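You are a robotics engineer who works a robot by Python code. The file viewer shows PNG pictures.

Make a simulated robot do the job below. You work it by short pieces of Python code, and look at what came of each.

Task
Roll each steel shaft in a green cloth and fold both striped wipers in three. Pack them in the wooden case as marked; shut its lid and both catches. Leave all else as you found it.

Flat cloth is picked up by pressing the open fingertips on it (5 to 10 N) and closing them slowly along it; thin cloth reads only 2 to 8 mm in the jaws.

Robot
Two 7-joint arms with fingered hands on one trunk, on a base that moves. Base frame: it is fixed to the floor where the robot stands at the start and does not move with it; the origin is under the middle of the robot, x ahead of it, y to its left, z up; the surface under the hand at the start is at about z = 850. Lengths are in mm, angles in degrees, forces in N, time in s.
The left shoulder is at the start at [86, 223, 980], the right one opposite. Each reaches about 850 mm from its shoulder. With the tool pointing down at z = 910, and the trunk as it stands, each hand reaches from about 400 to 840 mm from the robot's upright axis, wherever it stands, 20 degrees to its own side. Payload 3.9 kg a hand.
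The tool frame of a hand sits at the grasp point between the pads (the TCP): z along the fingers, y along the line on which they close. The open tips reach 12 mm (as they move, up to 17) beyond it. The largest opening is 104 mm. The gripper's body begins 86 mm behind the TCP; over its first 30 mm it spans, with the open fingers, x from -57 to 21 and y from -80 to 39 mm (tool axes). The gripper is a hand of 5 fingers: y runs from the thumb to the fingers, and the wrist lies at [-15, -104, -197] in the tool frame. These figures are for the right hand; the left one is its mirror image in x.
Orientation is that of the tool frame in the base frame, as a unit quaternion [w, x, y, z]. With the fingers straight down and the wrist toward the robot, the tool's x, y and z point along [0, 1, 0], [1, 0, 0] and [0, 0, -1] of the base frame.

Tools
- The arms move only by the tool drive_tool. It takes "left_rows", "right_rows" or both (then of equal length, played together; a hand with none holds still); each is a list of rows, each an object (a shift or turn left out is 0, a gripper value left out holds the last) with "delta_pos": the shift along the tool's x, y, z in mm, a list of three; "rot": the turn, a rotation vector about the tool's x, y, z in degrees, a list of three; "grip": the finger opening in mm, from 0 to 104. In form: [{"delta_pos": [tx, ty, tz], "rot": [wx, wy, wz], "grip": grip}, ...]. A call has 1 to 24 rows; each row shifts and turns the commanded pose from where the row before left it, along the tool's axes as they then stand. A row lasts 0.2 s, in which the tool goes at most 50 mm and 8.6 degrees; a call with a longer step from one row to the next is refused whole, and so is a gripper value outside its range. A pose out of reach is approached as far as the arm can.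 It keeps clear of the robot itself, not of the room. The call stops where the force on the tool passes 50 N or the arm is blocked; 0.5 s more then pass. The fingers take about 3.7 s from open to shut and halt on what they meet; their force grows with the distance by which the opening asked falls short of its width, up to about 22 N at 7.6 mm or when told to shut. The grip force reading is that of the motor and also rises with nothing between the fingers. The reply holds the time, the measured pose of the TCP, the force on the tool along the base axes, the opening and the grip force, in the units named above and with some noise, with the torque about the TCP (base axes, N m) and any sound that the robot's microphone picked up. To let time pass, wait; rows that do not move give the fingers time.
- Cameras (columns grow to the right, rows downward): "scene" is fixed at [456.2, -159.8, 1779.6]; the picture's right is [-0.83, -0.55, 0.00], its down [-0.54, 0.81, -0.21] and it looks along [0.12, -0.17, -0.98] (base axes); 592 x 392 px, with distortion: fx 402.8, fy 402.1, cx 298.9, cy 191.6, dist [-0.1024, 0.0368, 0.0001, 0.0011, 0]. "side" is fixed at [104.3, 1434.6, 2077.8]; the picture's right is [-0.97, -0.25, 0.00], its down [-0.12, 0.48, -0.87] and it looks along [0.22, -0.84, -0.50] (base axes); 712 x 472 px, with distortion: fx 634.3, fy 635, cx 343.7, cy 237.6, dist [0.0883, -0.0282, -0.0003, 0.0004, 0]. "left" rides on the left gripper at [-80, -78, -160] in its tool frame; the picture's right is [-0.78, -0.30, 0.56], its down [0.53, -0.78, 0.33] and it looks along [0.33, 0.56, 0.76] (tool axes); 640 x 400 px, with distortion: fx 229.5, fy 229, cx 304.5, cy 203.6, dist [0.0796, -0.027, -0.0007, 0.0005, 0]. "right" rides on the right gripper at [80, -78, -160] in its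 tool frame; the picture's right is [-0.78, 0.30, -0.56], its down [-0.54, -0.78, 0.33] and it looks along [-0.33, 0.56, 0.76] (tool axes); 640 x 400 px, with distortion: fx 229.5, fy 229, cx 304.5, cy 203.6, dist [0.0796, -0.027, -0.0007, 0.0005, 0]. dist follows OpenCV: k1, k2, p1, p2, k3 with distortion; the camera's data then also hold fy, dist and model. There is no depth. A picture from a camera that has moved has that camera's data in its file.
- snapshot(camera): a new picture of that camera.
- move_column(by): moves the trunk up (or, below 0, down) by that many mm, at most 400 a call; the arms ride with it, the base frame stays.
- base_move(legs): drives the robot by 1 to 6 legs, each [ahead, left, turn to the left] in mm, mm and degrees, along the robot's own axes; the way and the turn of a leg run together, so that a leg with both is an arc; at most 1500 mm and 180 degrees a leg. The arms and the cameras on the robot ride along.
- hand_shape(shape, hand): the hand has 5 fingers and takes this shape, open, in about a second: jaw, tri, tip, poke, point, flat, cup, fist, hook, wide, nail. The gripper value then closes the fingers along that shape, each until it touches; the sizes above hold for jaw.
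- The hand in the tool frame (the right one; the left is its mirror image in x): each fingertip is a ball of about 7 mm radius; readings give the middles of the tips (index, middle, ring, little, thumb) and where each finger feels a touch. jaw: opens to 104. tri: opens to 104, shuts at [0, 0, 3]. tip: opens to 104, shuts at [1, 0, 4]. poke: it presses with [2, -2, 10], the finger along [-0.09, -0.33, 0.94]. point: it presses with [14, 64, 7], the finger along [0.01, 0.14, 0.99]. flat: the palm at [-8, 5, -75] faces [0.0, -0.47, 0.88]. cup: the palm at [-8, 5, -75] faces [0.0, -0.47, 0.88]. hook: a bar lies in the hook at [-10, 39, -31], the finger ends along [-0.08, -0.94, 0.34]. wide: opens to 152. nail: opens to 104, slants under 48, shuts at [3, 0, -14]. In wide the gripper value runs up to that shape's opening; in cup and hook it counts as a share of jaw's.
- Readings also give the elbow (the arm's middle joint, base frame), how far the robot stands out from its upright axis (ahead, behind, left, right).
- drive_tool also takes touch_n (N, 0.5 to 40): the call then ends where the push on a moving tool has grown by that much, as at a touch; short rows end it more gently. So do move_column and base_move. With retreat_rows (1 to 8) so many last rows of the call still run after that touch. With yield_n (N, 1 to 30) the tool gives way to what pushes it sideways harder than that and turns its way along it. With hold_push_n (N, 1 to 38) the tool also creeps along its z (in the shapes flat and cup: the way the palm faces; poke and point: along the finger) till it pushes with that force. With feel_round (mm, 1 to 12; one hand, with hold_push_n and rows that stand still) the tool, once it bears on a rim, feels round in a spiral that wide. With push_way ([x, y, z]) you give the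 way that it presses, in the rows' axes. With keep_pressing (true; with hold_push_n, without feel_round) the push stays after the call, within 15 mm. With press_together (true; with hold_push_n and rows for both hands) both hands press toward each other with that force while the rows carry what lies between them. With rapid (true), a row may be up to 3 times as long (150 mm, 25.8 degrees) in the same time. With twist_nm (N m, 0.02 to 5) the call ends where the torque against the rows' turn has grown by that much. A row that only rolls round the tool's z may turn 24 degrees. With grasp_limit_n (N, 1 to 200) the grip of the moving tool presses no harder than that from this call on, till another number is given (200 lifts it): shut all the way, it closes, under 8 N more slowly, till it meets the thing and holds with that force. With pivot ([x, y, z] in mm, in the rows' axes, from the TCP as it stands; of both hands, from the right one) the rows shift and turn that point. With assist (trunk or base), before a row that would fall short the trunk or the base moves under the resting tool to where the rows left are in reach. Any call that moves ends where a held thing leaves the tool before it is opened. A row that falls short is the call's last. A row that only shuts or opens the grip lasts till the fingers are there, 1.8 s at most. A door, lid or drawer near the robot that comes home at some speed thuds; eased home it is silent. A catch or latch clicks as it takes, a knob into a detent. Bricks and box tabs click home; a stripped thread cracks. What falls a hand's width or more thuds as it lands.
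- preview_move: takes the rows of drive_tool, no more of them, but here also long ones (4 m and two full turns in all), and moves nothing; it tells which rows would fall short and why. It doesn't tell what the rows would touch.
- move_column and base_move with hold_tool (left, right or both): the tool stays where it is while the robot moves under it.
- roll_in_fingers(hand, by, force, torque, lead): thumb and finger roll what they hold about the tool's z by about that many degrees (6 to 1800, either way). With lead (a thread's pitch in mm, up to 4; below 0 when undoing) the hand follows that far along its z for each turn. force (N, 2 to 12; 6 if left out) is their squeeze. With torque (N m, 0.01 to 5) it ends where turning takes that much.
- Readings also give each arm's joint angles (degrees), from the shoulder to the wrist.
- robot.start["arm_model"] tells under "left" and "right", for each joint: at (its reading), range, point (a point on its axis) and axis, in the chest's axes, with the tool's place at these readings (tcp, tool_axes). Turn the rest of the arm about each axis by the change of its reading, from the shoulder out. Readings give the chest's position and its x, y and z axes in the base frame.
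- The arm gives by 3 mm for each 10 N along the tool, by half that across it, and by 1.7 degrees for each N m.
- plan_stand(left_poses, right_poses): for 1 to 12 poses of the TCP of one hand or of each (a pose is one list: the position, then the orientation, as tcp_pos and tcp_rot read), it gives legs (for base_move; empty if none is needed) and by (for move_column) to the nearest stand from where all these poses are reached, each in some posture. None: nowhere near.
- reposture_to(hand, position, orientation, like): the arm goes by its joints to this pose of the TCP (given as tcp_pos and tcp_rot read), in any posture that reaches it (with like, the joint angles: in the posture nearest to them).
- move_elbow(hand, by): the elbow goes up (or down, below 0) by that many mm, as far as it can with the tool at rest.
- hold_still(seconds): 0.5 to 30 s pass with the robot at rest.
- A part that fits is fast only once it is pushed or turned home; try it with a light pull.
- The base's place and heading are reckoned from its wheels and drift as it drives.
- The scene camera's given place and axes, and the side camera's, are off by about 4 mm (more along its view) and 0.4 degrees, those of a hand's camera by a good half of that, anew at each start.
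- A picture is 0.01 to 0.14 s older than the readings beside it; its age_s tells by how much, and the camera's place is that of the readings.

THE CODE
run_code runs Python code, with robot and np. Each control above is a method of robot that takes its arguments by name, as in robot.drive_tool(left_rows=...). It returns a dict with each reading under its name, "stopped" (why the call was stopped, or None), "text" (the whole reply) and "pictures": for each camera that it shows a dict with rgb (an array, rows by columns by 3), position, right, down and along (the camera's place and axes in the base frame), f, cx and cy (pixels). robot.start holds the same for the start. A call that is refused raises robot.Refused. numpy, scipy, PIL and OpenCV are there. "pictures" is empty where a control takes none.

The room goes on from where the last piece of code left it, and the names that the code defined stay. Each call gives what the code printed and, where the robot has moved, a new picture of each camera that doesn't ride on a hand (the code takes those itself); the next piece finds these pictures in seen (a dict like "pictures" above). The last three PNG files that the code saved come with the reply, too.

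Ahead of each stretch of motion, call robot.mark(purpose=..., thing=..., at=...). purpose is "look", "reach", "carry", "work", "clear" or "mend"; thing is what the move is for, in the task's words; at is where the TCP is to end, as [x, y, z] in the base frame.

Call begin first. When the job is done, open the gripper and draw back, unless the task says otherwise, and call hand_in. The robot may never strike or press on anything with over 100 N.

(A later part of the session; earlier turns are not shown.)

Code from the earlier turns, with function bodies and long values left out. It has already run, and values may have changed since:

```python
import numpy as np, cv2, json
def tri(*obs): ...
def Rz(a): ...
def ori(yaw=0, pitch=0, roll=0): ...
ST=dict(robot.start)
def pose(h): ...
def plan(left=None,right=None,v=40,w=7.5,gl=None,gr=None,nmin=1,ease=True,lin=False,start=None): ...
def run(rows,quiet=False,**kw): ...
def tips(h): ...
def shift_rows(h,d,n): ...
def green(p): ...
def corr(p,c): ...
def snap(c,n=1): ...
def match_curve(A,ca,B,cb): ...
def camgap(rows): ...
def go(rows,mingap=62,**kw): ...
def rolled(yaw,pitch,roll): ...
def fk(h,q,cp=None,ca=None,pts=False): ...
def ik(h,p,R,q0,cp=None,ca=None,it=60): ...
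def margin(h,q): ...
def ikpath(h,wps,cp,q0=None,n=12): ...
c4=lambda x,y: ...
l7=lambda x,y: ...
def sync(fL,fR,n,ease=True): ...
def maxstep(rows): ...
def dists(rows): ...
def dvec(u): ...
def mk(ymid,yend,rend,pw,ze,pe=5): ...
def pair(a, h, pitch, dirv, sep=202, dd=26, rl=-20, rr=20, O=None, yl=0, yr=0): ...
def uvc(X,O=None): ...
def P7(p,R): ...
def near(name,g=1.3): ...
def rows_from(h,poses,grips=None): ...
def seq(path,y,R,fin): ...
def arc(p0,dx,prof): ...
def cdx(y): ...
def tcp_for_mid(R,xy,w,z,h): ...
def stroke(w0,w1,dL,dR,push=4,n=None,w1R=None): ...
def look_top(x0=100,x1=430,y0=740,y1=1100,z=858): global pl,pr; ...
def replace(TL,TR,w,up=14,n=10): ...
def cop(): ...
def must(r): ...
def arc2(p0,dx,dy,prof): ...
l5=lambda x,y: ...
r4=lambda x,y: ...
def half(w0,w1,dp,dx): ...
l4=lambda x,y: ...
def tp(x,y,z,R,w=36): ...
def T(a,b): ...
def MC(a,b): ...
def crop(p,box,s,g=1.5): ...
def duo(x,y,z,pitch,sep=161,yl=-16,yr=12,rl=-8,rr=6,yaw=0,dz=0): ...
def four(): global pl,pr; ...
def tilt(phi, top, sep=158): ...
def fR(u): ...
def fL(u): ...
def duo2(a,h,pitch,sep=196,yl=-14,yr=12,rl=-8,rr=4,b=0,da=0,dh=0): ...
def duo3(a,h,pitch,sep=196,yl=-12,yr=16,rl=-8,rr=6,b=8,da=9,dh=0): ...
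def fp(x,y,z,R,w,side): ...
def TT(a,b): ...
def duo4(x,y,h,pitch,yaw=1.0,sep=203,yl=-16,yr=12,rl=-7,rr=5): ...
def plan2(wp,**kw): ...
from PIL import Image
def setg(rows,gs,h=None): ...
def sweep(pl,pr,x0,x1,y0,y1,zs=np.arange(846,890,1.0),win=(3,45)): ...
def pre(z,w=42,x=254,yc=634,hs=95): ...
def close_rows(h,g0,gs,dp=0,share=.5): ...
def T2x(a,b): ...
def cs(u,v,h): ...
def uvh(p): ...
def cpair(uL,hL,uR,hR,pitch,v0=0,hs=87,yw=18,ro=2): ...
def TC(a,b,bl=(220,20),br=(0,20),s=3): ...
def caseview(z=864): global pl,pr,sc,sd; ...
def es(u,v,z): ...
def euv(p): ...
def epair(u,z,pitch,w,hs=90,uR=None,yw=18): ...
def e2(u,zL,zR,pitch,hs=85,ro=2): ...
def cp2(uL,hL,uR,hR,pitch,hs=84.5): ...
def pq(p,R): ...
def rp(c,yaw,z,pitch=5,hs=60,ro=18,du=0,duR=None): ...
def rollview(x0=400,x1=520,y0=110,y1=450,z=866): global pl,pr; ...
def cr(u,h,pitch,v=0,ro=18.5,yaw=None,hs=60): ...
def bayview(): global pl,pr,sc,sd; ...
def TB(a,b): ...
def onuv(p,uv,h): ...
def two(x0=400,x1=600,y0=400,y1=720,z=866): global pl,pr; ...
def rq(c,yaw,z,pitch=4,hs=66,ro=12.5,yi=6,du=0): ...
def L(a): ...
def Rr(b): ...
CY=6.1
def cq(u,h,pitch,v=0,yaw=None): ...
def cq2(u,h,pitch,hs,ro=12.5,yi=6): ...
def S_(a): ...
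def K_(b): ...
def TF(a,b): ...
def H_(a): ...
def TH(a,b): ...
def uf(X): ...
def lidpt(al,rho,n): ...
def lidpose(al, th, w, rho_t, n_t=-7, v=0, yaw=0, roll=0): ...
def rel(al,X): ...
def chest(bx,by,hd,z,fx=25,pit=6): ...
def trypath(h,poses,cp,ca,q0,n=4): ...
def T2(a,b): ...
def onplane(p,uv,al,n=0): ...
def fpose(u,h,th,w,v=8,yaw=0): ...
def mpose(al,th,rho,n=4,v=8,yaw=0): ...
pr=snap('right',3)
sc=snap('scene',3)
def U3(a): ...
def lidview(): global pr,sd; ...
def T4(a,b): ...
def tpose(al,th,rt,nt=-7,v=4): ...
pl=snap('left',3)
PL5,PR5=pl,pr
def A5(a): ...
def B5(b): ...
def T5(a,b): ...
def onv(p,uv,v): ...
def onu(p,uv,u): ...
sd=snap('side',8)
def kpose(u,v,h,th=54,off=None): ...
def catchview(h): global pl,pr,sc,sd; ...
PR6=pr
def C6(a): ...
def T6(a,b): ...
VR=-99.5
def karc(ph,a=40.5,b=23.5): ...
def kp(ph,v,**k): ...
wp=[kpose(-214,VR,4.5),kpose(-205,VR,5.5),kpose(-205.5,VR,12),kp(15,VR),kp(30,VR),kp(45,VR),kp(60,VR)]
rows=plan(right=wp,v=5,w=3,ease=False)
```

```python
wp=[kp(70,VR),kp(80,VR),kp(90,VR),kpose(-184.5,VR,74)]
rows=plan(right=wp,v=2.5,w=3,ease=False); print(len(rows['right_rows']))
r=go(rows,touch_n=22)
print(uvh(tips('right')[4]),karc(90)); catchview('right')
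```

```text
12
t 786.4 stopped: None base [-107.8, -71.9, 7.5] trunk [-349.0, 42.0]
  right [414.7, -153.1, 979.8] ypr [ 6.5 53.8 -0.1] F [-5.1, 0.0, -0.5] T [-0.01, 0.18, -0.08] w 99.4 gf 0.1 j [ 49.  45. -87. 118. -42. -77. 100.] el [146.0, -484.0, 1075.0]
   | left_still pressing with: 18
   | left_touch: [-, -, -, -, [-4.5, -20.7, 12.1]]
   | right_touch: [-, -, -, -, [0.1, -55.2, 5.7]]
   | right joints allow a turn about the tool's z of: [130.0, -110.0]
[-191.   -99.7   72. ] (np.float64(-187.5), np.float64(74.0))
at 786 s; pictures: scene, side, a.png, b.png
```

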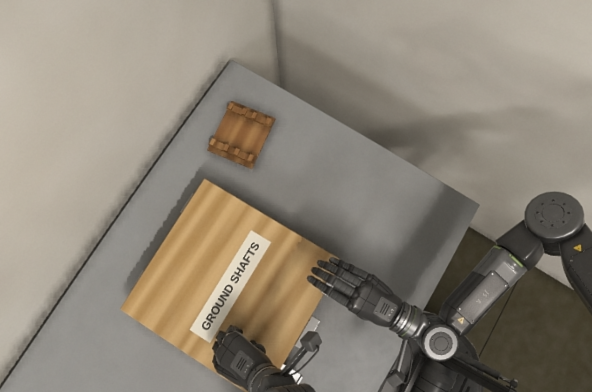

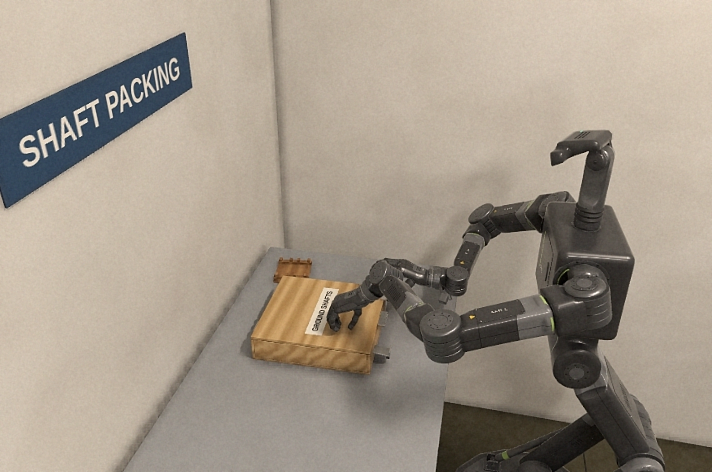

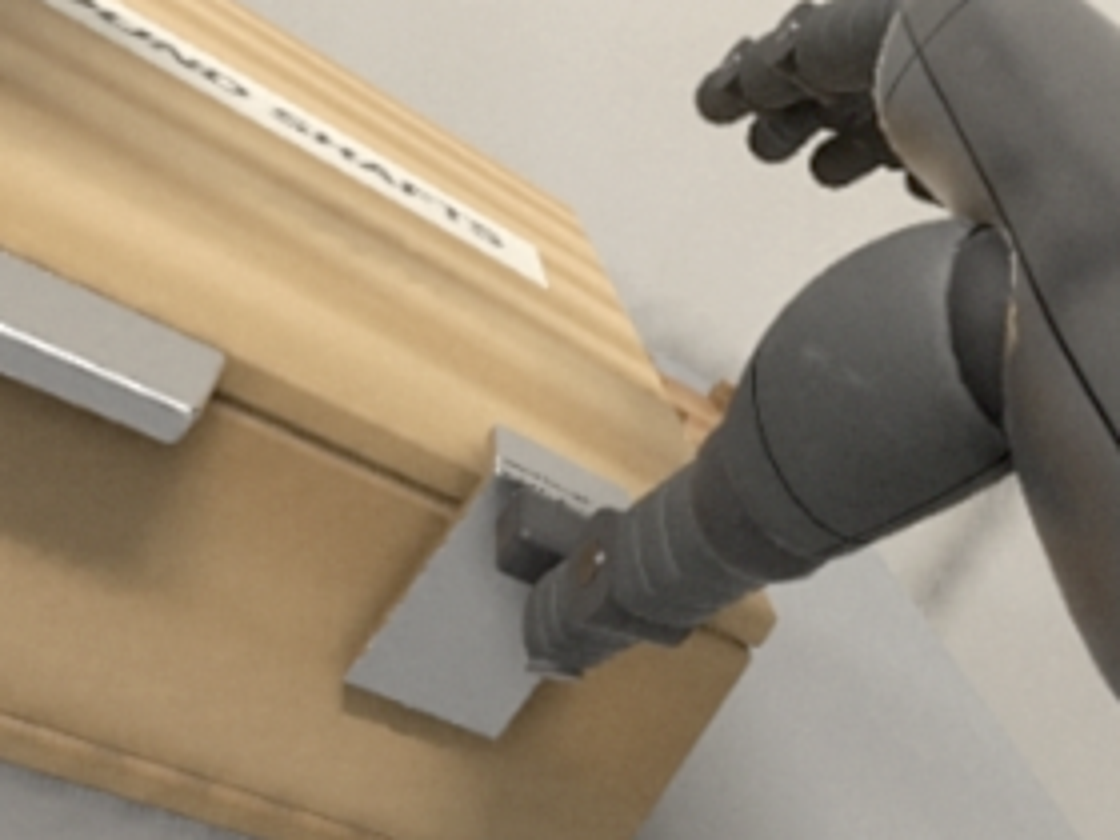

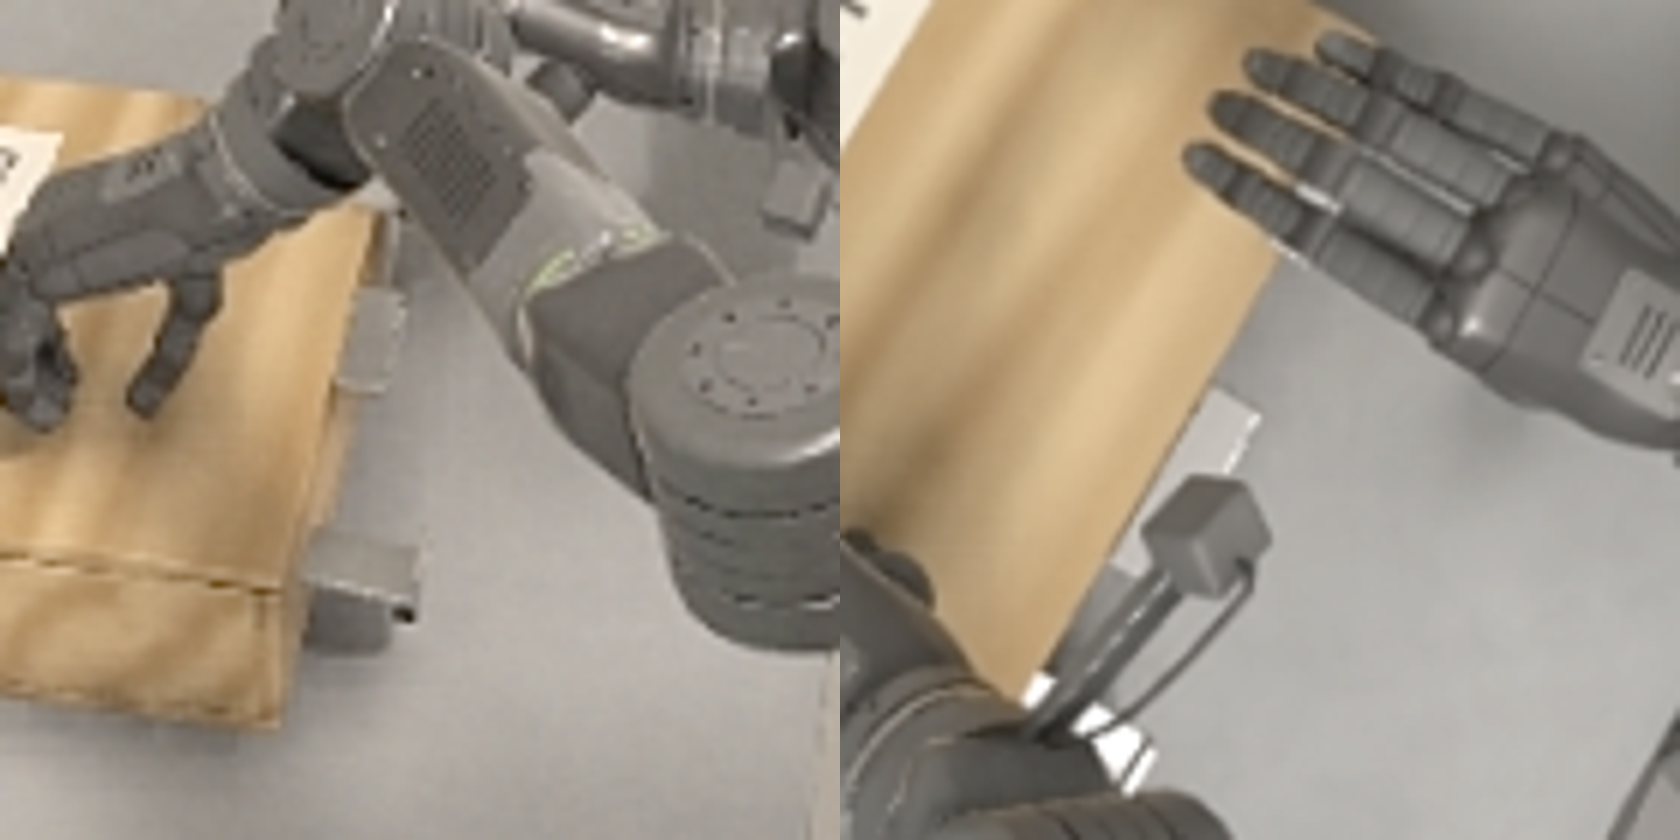

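```python
rows=plan(right=[kpose(-178,VR,76)],v=1.6,w=3,ease=False); print(len(rows['right_rows']))
r=go(rows,touch_n=16)
print(uvh(tips('right')[4]),ST['right_fingertips'][4]); catchview('right')
```

```text
6
t 788.1 stopped: None base [-107.7, -71.9, 7.5] trunk [-349.0, 42.0]
  right [420.4, -153.5, 979.8] ypr [ 6.1 53.5  0. ] F [-10.8, -1.1, -1.8] T [-0.07, 0.37, -0.1] w 95.2 gf 0.0 j [ 50.  45. -88. 117. -40. -77. 100.] el [151.0, -482.0, 1078.0]
   | left_still pressing with: 18
   | left_touch: [-, -, -, -, [-4.2, -18.3, 11.5]]
   | right_touch: [-, -, -, -, [-1.6, -53.8, 7.1]]
   | right joints allow a turn about the tool's z of: [140.0, -110.0]
   | heard: click
[-183.4 -100.7   74.2] [-0.9, -57.0, 1.3]
at 788 s; pictures: scene, side, a.png, b.png
```

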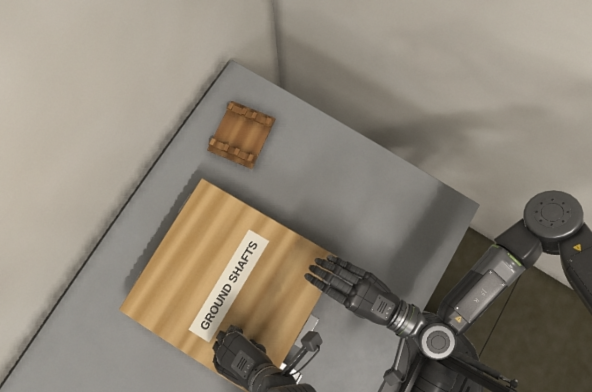

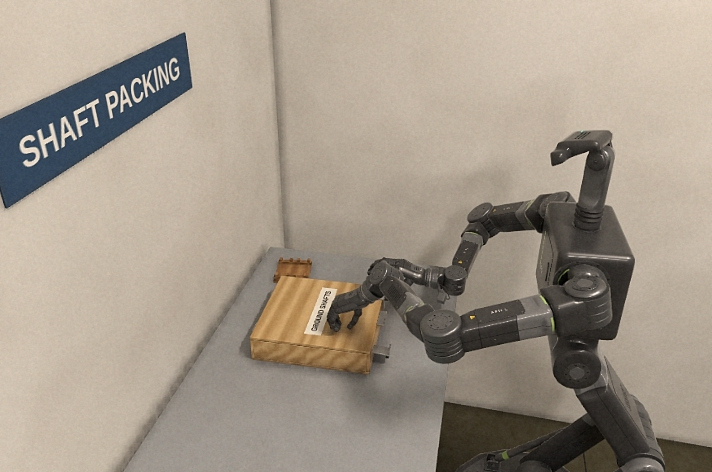

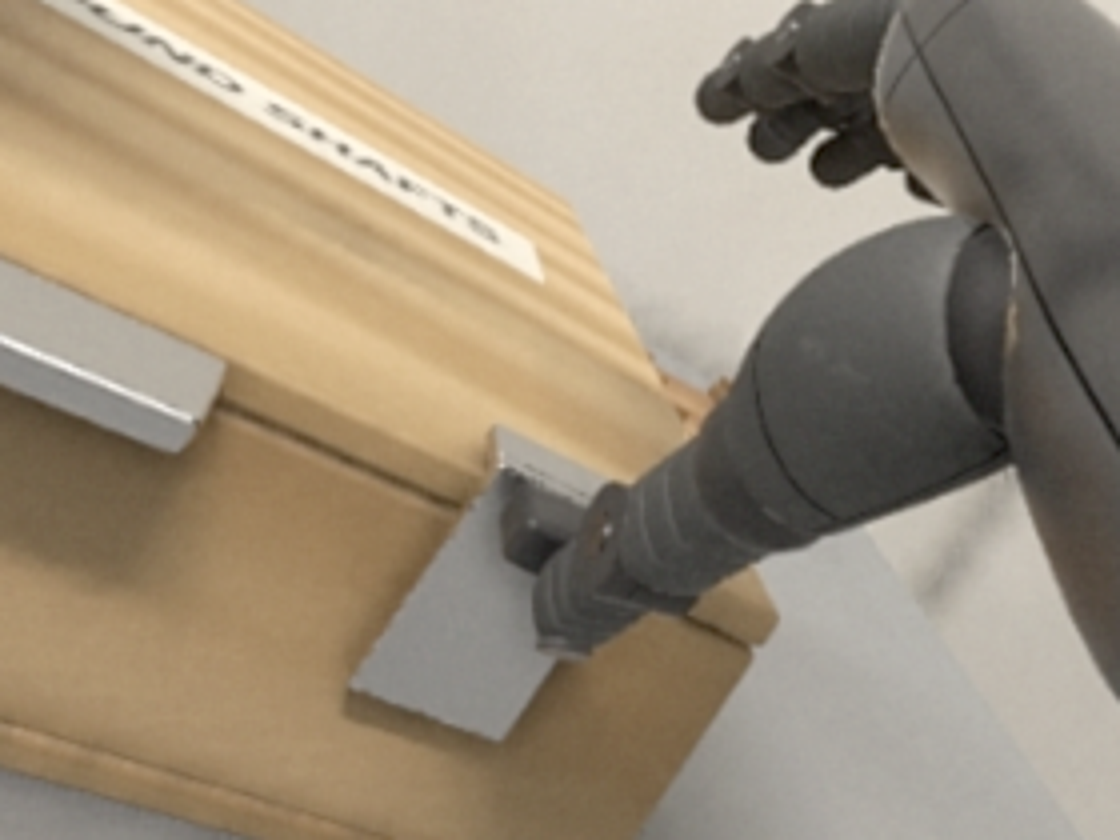

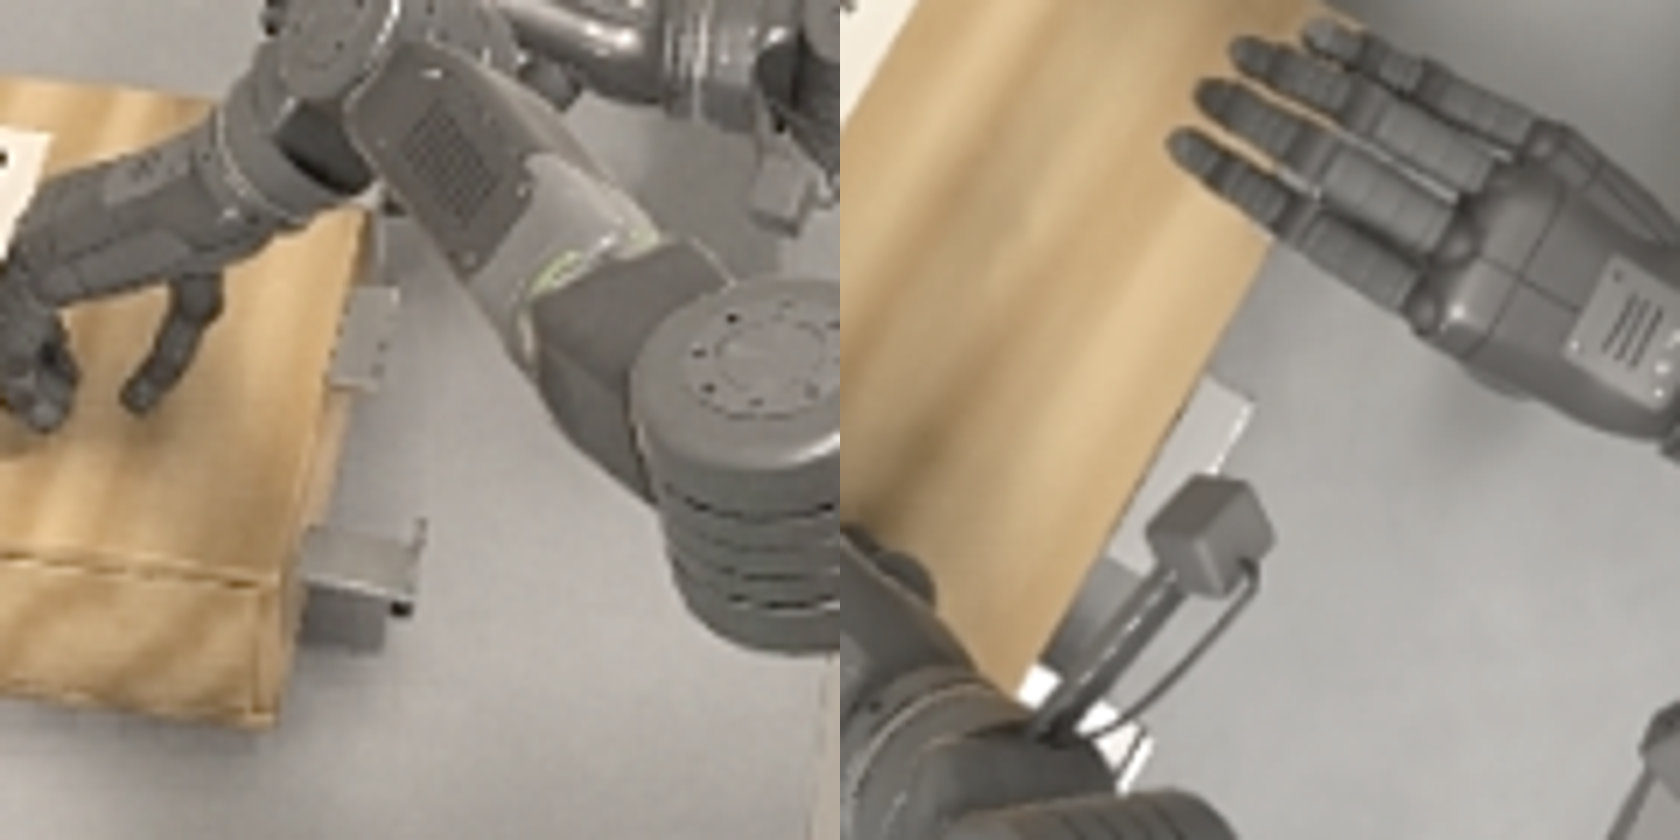

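```python
VL=104
def kposeL(u,v,h,th=54): return kpose(u,v,h,th)
pR,RR=pose('right'); print(uvh(pR))
wr=[(pR+Rz(CY)@np.array([-13,-3,4.]),RR),(cs(-152,-118,142),ori(CY+2,40,8)),(cs(-90,-92,128),ori(CY+7,16,13)),(cs(-54,-56,104),ori(CY+10,3,8)),(cs(-50,-50,94),ori(CY+10,1,7))]
wl=[(cs(-72,90,104),ori(CY,6,-4)),(cs(-100,150,128),ori(CY-3,17,-12)),(cs(-165,168,122),ori(CY-3,39,-10)),(cs(-205,125,72),ori(CY,52,-3)),kpose(-230,VL,8)]
rows=plan(right=wr,left=wl,v=22,w=5,gr=40,gl=96,nmin=15)
print(len(rows['right_rows']),camgap(rows)); print(robot.preview_move(**rows)['text'])
```

```text
[-150.6  -99.9  120.8]
16 [196, 202, 198, 200, 207, 200, 193, 195, 207, 225, 240, 253, 270, 288, 294, 294]
left hand would fall short: row 7, 8, 9, 10, 11, 12, 13, 14, 15, 16 (row 7: joint 5 at its end (1 is at the shoulder); short by 8.0 mm and 3.0 degrees; another posture of the arm reaches the last pose; with assist the robot looks for a place from which the rows are in reach)
left fingertips at the last pose, as now bent (base frame): [[364.0, 40.0, 914.0], [362.0, 57.0, 914.0], [357.0, 74.0, 916.0], [347.0, 87.0, 926.0], [342.0, 44.0, 889.0]]
right fingertips at the last pose, as now bent (base frame): [[571.0, -71.0, 954.0], [576.0, -87.0, 952.0], [582.0, -104.0, 954.0], [585.0, -121.0, 970.0], [466.0, -109.0, 952.0]]
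at 788 s; pictures: scene, side
```

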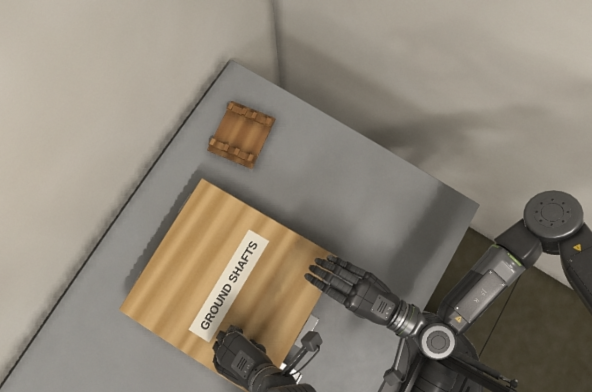

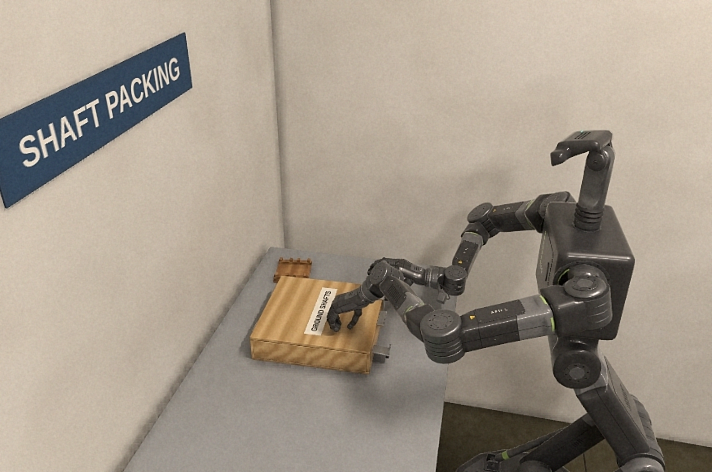

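```python
wr=[(pR+Rz(CY)@np.array([-16,0,-1.]),RR),kpose(-222,-60,58),kpose(-232,20,30),kpose(-232,80,11),kpose(-228,VL,8)]
wl=[(cs(-62,82,104),ori(CY,5,-2)),(cs(10,92,118),ori(CY-9,8,-8)),(cs(64,95,104),ori(CY-15,7,-10)),(cs(70,95,94),ori(CY-15,6,-10))]
rows=plan(right=wr,left=wl,v=26,w=5)
print(len(rows['right_rows']),camgap(rows)); print(robot.preview_move(**rows)['text'])
print(ikpath('left',wl,None),ikpath('right',wr+[kp(90,VL)],None))
```

```text
12 [200, 226, 250, 272, 292, 311, 330, 350, 369, 385, 393, 395]
left hand would fall short: row 11 (row 11: joint 7 at its end (1 is at the shoulder); short by 12.0 mm and 1.0 degrees; the last pose is in reach with the trunk moved by -50.0 mm; with assist the robot looks for a place from which the rows are in reach)
left fingertips at the last pose, as now bent (base frame): [[636.0, 56.0, 938.0], [638.0, 72.0, 935.0], [641.0, 90.0, 936.0], [645.0, 105.0, 945.0], [605.0, 67.0, 936.0]]
right fingertips at the last pose, as now bent (base frame): [[391.0, 55.0, 957.0], [393.0, 38.0, 957.0], [392.0, 21.0, 960.0], [379.0, 4.0, 970.0], [326.0, 41.0, 867.0]]
(array([  81.,    2.,  -93.,   25.,  -90.,   34., -169.]), np.float64(15.3), array([ 193.,  186., 1181.])) (array([ 49.,  10., -87.,  97., -42., -88.,  90.]), np.float64(0.2), array([ 179., -293., 1021.]))
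at 788 s; pictures: scene, side
```

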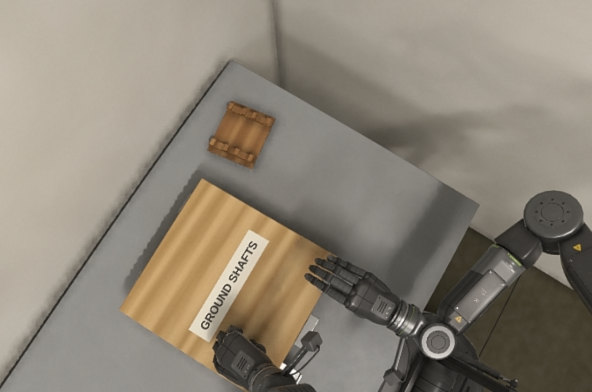

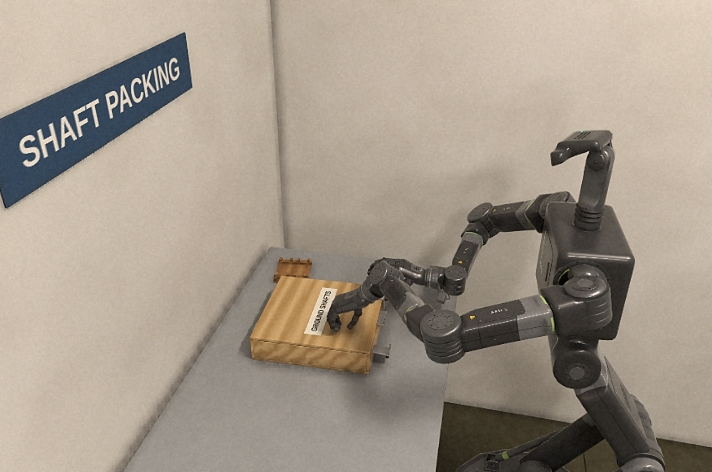

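```python
wl=[(cs(-64,82,102),ori(CY,5,-2)),(cs(-15,90,112),ori(CY-7,7,-7)),(cs(22,95,102),ori(CY-11,7,-9)),(cs(25,95,93),ori(CY-11,6,-9))]
rows=plan(right=wr,left=wl,v=26,w=5)
print(len(rows['right_rows']),camgap(rows),ikpath('left',wl+[(cs(25,95,80),wl[-1][1])],None))
robot.mark(purpose='reach',thing='left catch of the case',at=[float(x) for x in kpose(-205,VL,6)[0]])
r=must(go(rows))
print([uvh(t) for t in tips('right')],[uvh(t) for t in tips('left')])
catchview('right'); pl=snap('left',3); Image.fromarray(crop(pl,(240,140,640,400),3,1.0)).save('c.png')
```

```text
12 [198, 221, 241, 260, 277, 293, 309, 325, 341, 354, 359, 361] (array([  75.,   11.,  -80.,   46., -117.,   42., -150.]), np.float64(1.0), array([ 178.,  233., 1153.]))
t 791.7 stopped: None base [-107.7, -71.8, 7.5] trunk [-349.0, 42.0]
  left [573.7, 59.2, 947.5] ypr [-4.9  5.6 -9. ] F [-4.0, 0.2, 12.1] T [0.09, 0.32, 0.06] w 18.6 gf 0.1 j [  76.   12.  -81.   48. -117.   43. -148.] el [181.0, 241.0, 1159.0]
  right [356.9, 44.8, 914.7] ypr [ 6.  54.9 -0.1] F [-0.1, 0.1, -0.6] T [0.03, -0.12, -0.02] w 95.2 gf 0.0 j [ 42.   9. -92.  93. -51. -89.  96.] el [153.0, -293.0, 989.0]
   | left_touch: [-, -, -, -, [6.7, -20.7, 12.1]]
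   | left joints allow a turn about the tool's z of: [10.0, -50.0]
   | right joints allow a turn about the tool's z of: [60.0, -140.0]
[array([-157.8,  110.4,   98.3]), array([-157. ,   93. ,   98.5]), array([-160.2,   75.9,  102.2]), array([-175.7,   61.2,  110.5]), array([-222. ,  104.1,    8.1])] [array([40.7, 85.1, 86.9]), array([ 43.7, 102.5,  84.1]), array([ 46.8, 119. ,  85.8]), array([ 51.4, 134.2,  96. ]), array([ 5.8, 98.5, 83.7])]
at 792 s; pictures: scene, side, a.png, b.png, c.png
```

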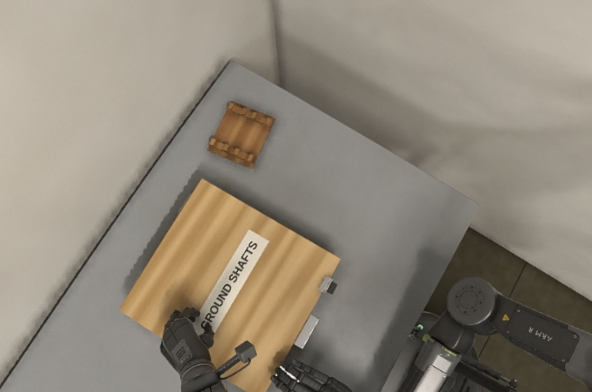

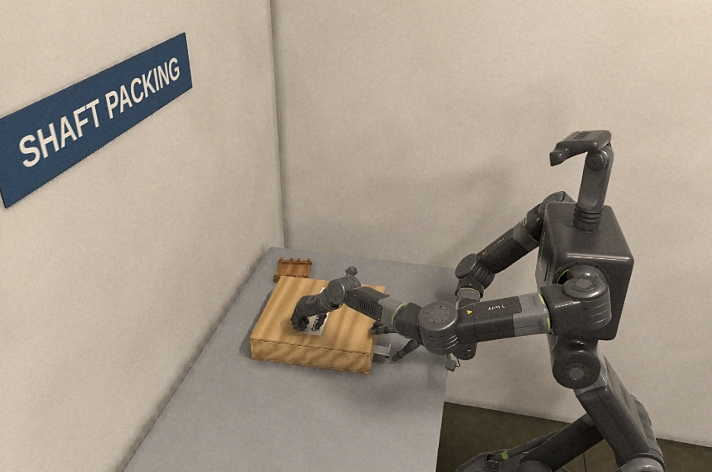

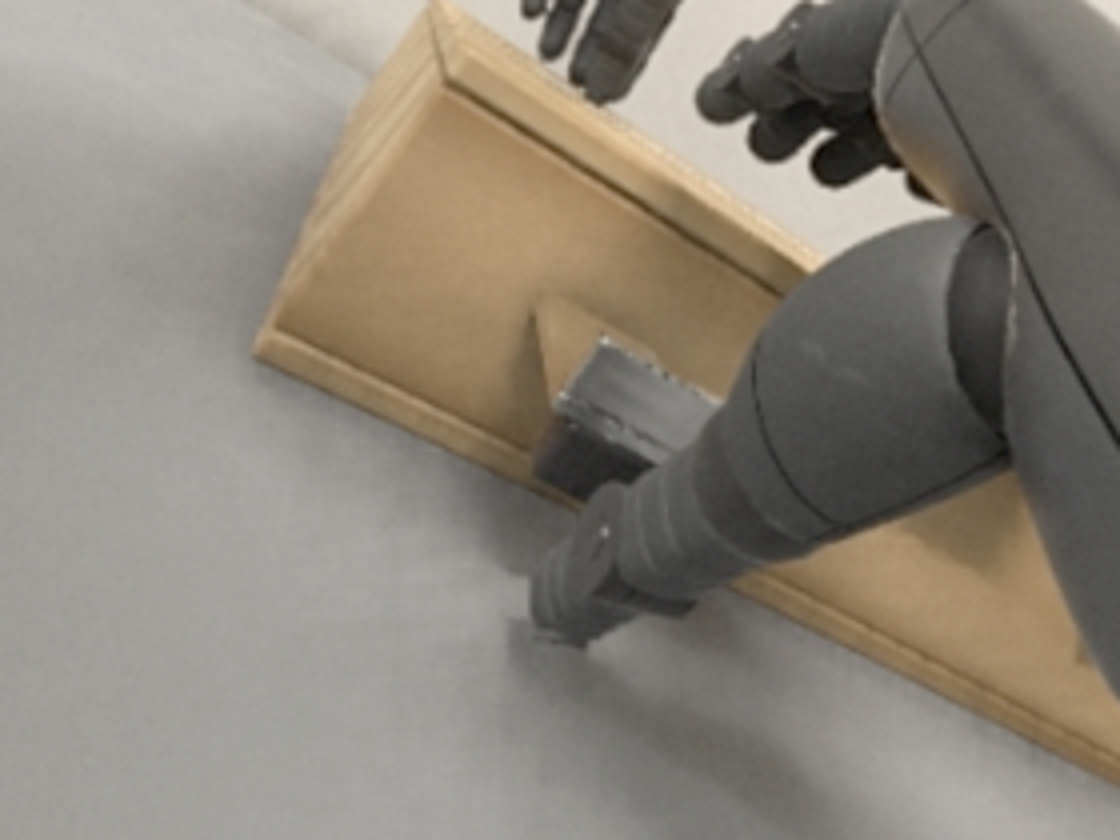

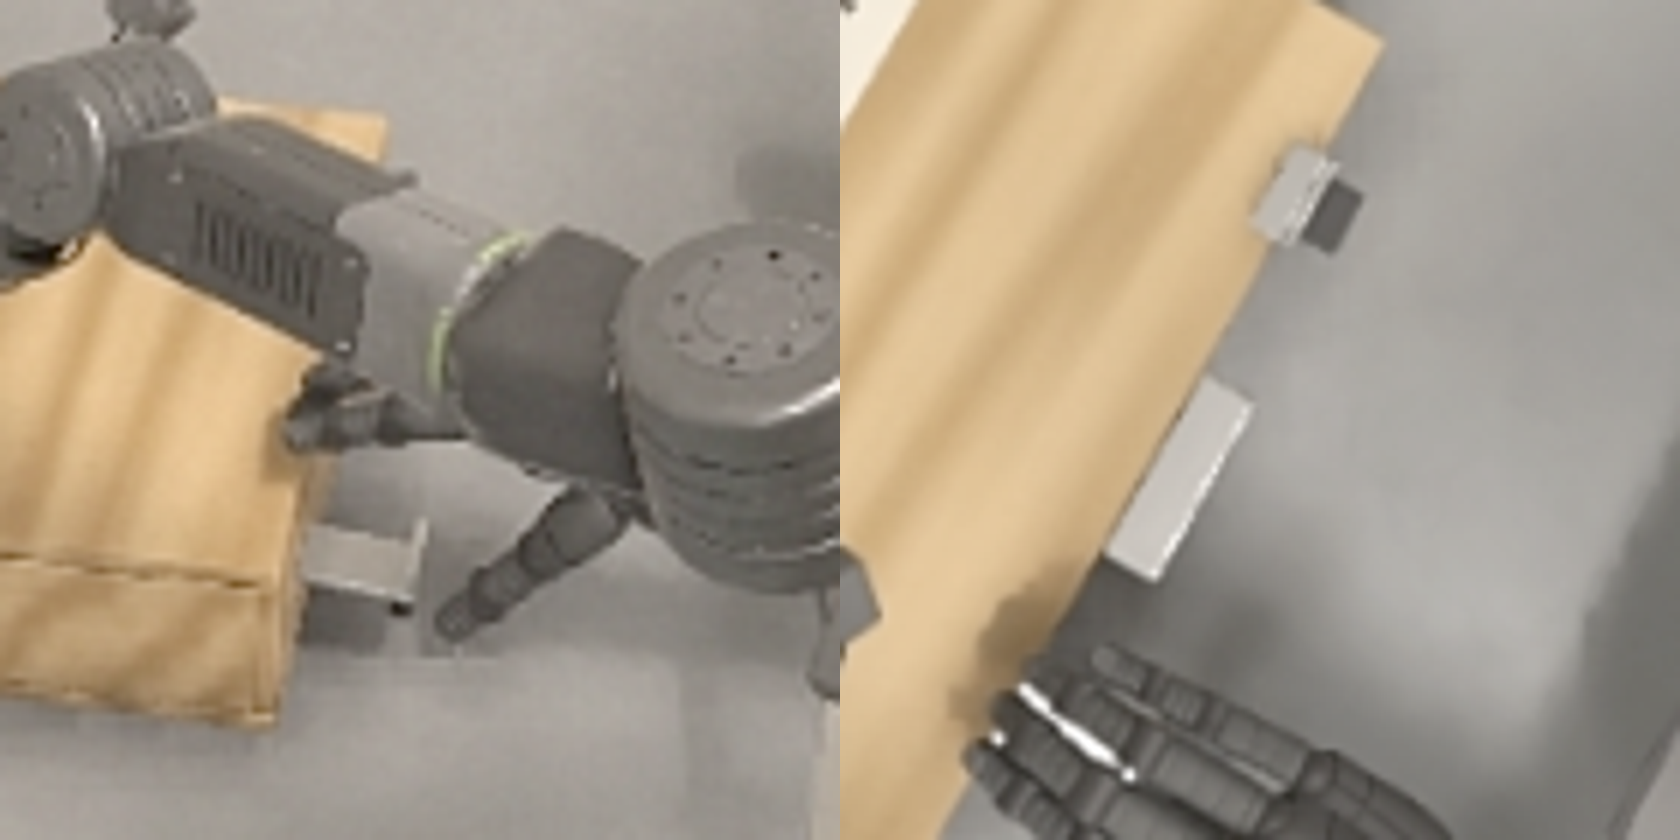

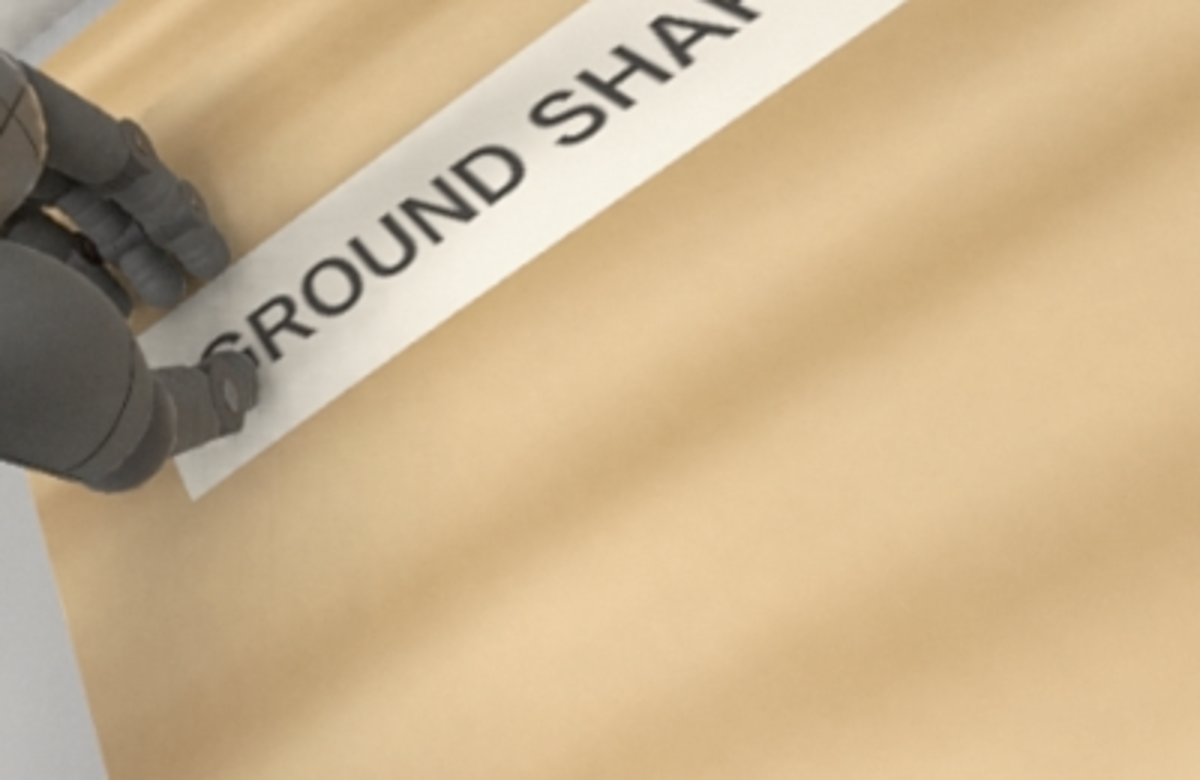

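```python
PR7=pr
for nm,b,v in(('hook TL',(605,337),122),('end BL',(555,405),121),('lip BL',(535,473),115),('root',(535,312),121),('FL bottom',(254,357),166.5),('lid FL top',(466,47),166.5)):
    print(nm,onv(PR7,C6(b),v),onv(PR7,C6(b),v-1.5))
robot.mark(purpose='work',thing='lid of the wooden case (steady it)',at=[float(x) for x in pose('left')[0]])
r=run({'left_rows':[{}]*4},hold_push_n=22,push_way=[float(x) for x in pose('left')[1].T@np.array([0,0,-1.])],keep_pressing=True)
print([uvh(t) for t in tips('left')])
```

```text
hook TL [-216.8  122.    48.2] [-213.   120.5   47.4]
end BL [-212.8  121.    32.2] [-209.   119.5   30.9]
lip BL [-208.7  115.    18. ] [-205.2  113.5   16.6]
root [-170.5  121.    34.5] [-165.7  119.5   33.3]
FL bottom [-182.4  166.5    3.7] [-165.8  165.    -3.4]
lid FL top [-170.   166.5   75.9] [-152.4  165.    75.2]
t 792.9 stopped: None base [-107.8, -71.8, 7.6] trunk [-349.0, 42.0]
  left [572.7, 59.0, 946.5] ypr [-4.9  5.7 -9.1] F [-6.9, 1.4, 21.3] T [0.17, 0.51, 0.05] w 20.9 gf 0.1 j [  76.   12.  -81.   48. -117.   43. -148.] el [182.0, 239.0, 1158.0]
   | left_mean force: [-5.97, 0.88, 18.22]
   | left_still pressing with: 22
   | left_touch: [-, -, -, -, [6.7, -19.2, 10.8]]
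   | right_mean force: [0.11, 0.32, -0.5]
   | left joints allow a turn about the tool's z of: [10.0, -50.0]
[array([39.7, 85. , 85.9]), array([ 42.7, 102.4,  83.1]), array([ 45.8, 118.9,  84.8]), array([ 50.4, 134.1,  94.9]), array([ 6.5, 97.7, 83.8])]
at 793 s; pictures: scene, side
```

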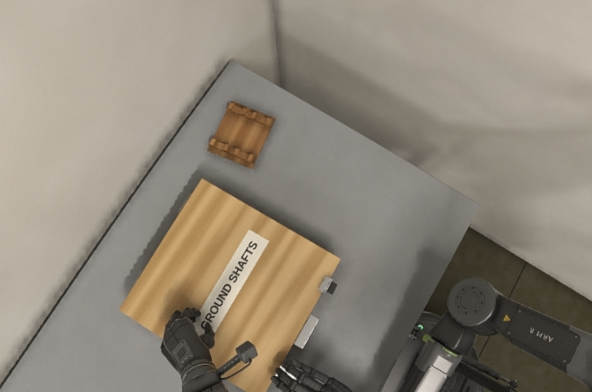

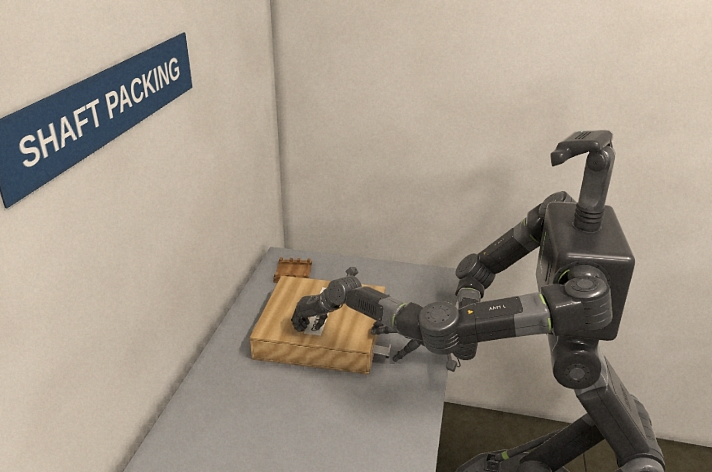

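```python
VL=102.5; DU=2
def kq(ph): u,h=karc(ph); return kpose(u+DU,VL,h)
robot.mark(purpose='work',thing='left catch of the case',at=[float(x) for x in kpose(-177,VL,76)[0]])
wp=[kpose(-212,VL,4.8),kpose(-203,VL,5.5),kpose(-203.5,VL,12)]+[kq(a) for a in(15,30,45,60,75,84)]
rows=plan(right=wp,v=5.5,w=3,ease=False); print(len(rows['right_rows']))
r=must(go(rows,touch_n=12))
print(uvh(tips('right')[4]),karc(84))
rows=plan(right=[kq(90),kpose(-180,VL,75)],v=2,w=3,ease=False)
r=go(rows,touch_n=16)
print(uvh(tips('right')[4]),ST['right_fingertips'][4]); catchview('right')
```

```text
18
t 797.2 stopped: None base [-107.7, -71.8, 7.5] trunk [-349.0, 42.0]
  right [390.3, 47.3, 976.7] ypr [ 6.5 53.8 -0.1] F [0.1, 0.1, -0.5] T [0.03, -0.1, -0.02] w 93.6 gf 0.0 j [ 48.  10. -87.  98. -42. -88.  89.] el [180.0, -295.0, 1017.0]
   | left_still pressing with: 22
   | left_touch: [-, -, -, -, [6.2, -19.8, 12.0]]
   | right joints allow a turn about the tool's z of: [60.0, -130.0]
[-190.9  102.5   71.5] (np.float64(-191.6046673034944), np.float64(71.32171787562521))
t 799.1 stopped: None base [-107.8, -71.8, 7.6] trunk [-349.0, 42.0]
  right [396.4, 47.2, 980.8] ypr [ 5.9 53.8  0.2] F [-5.7, -0.4, -1.3] T [0.0, 0.16, -0.02] w 92.9 gf 0.0 j [ 48.  10. -86.  97. -42. -87.  89.] el [182.0, -294.0, 1019.0]
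   | left_still pressing with: 22
   | left_touch: [-, -, -, -, [5.6, -19.9, 11.5]]
   | right_touch: [-, -, -, -, [-0.2, -55.2, 5.9]]
   | right joints allow a turn about the tool's z of: [60.0, -130.0]
[-187.   102.    73.7] [-0.4, -58.8, 1.1]
at 799 s; pictures: scene, side, a.png, b.png
```

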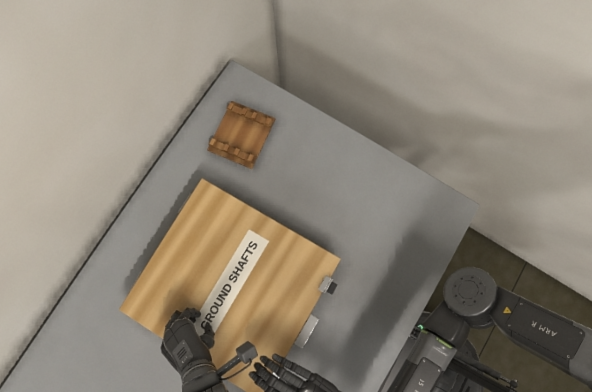

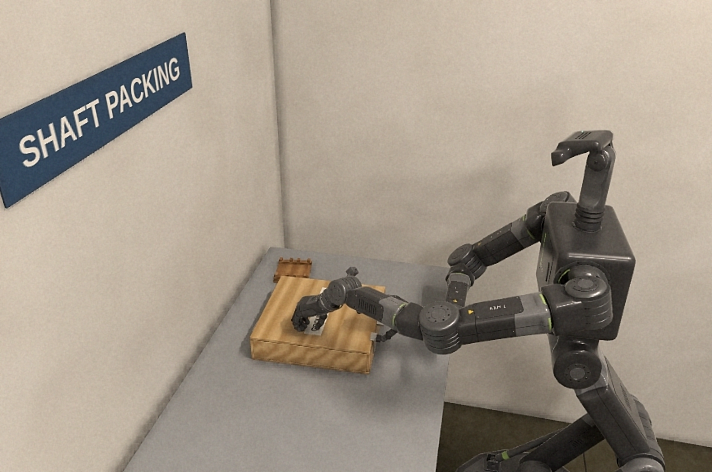

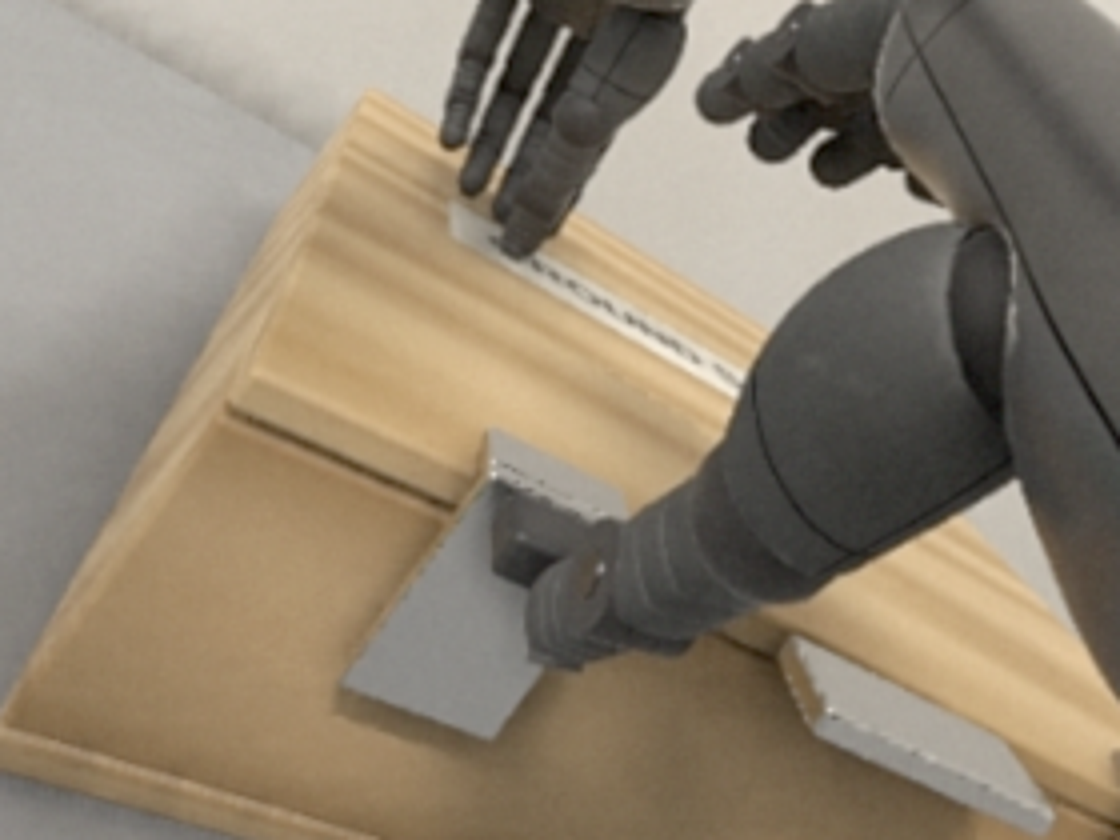

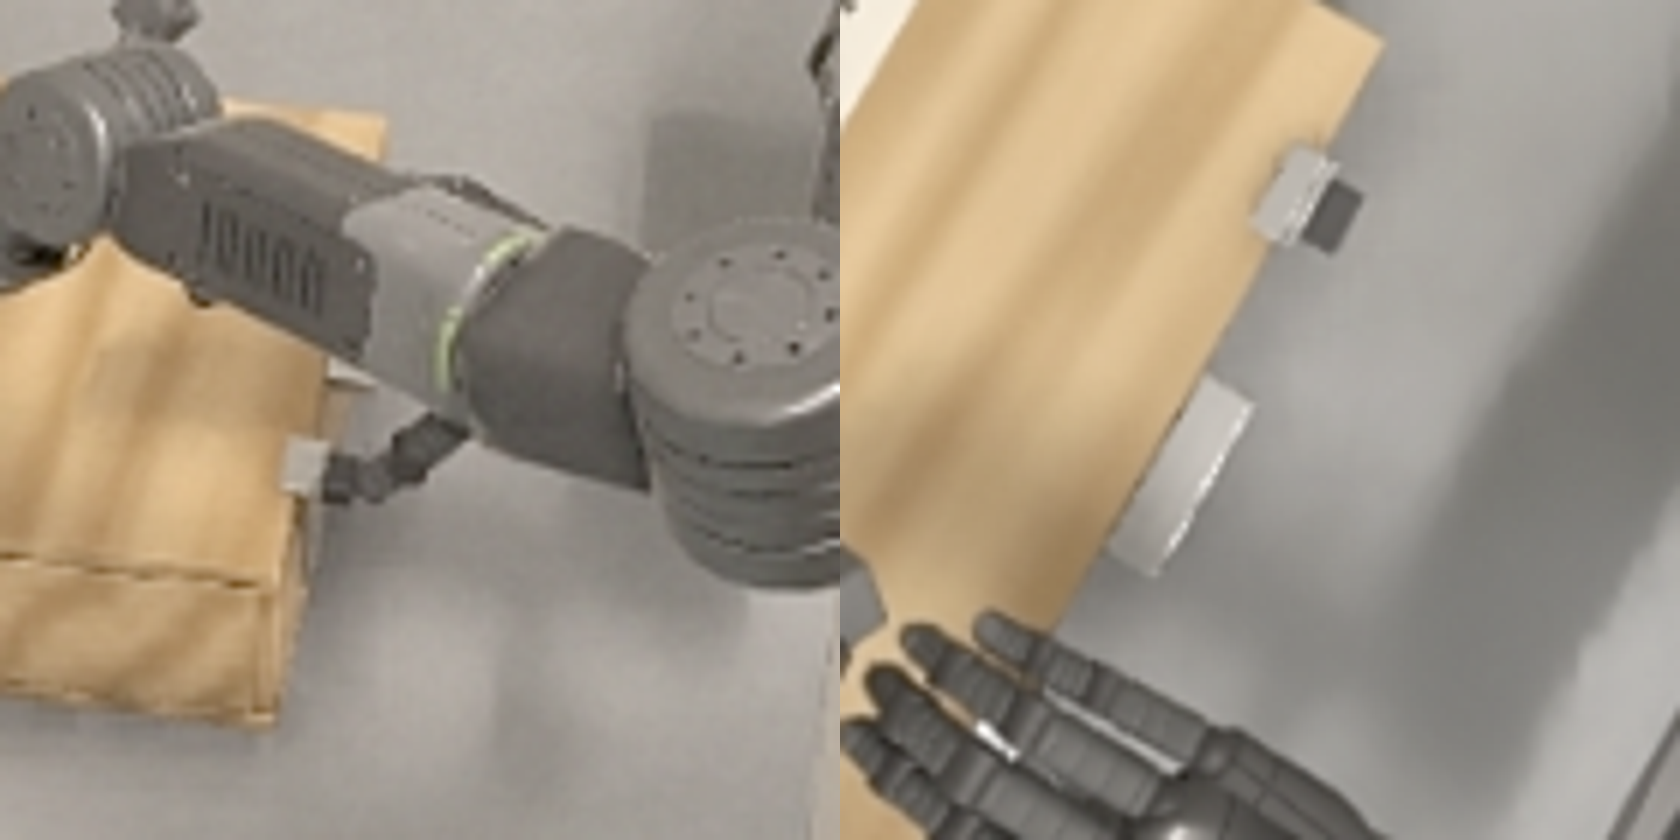

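```python
rows={'right_rows':shift_rows('right',Rz(CY)@np.array([6.5,0,1.2]),5)}
r=go(rows,touch_n=16)
print(uvh(tips('right')[4]),ST['right_fingertips'][4]); catchview('right')
```

```text
t 800.6 stopped: None base [-107.7, -71.8, 7.5] trunk [-349.0, 42.0]
  right [402.0, 48.3, 982.1] ypr [ 5.9 53.5  0.3] F [-8.3, -0.3, -2.4] T [0.01, 0.23, -0.07] w 92.0 gf 0.1 j [ 49.  10. -85.  96. -41. -86.  89.] el [183.0, -294.0, 1020.0]
   | left_still pressing with: 22
   | left_touch: [-, -, -, -, [4.6, -16.2, 10.6]]
   | right_touch: [-, -, -, -, [-0.2, -54.6, 5.8]]
   | right joints allow a turn about the tool's z of: [60.0, -130.0]
   | heard: click
[-179.9  102.9   76.2] [0.1, -57.0, 1.8]
at 801 s; pictures: scene, side, a.png, b.png
```

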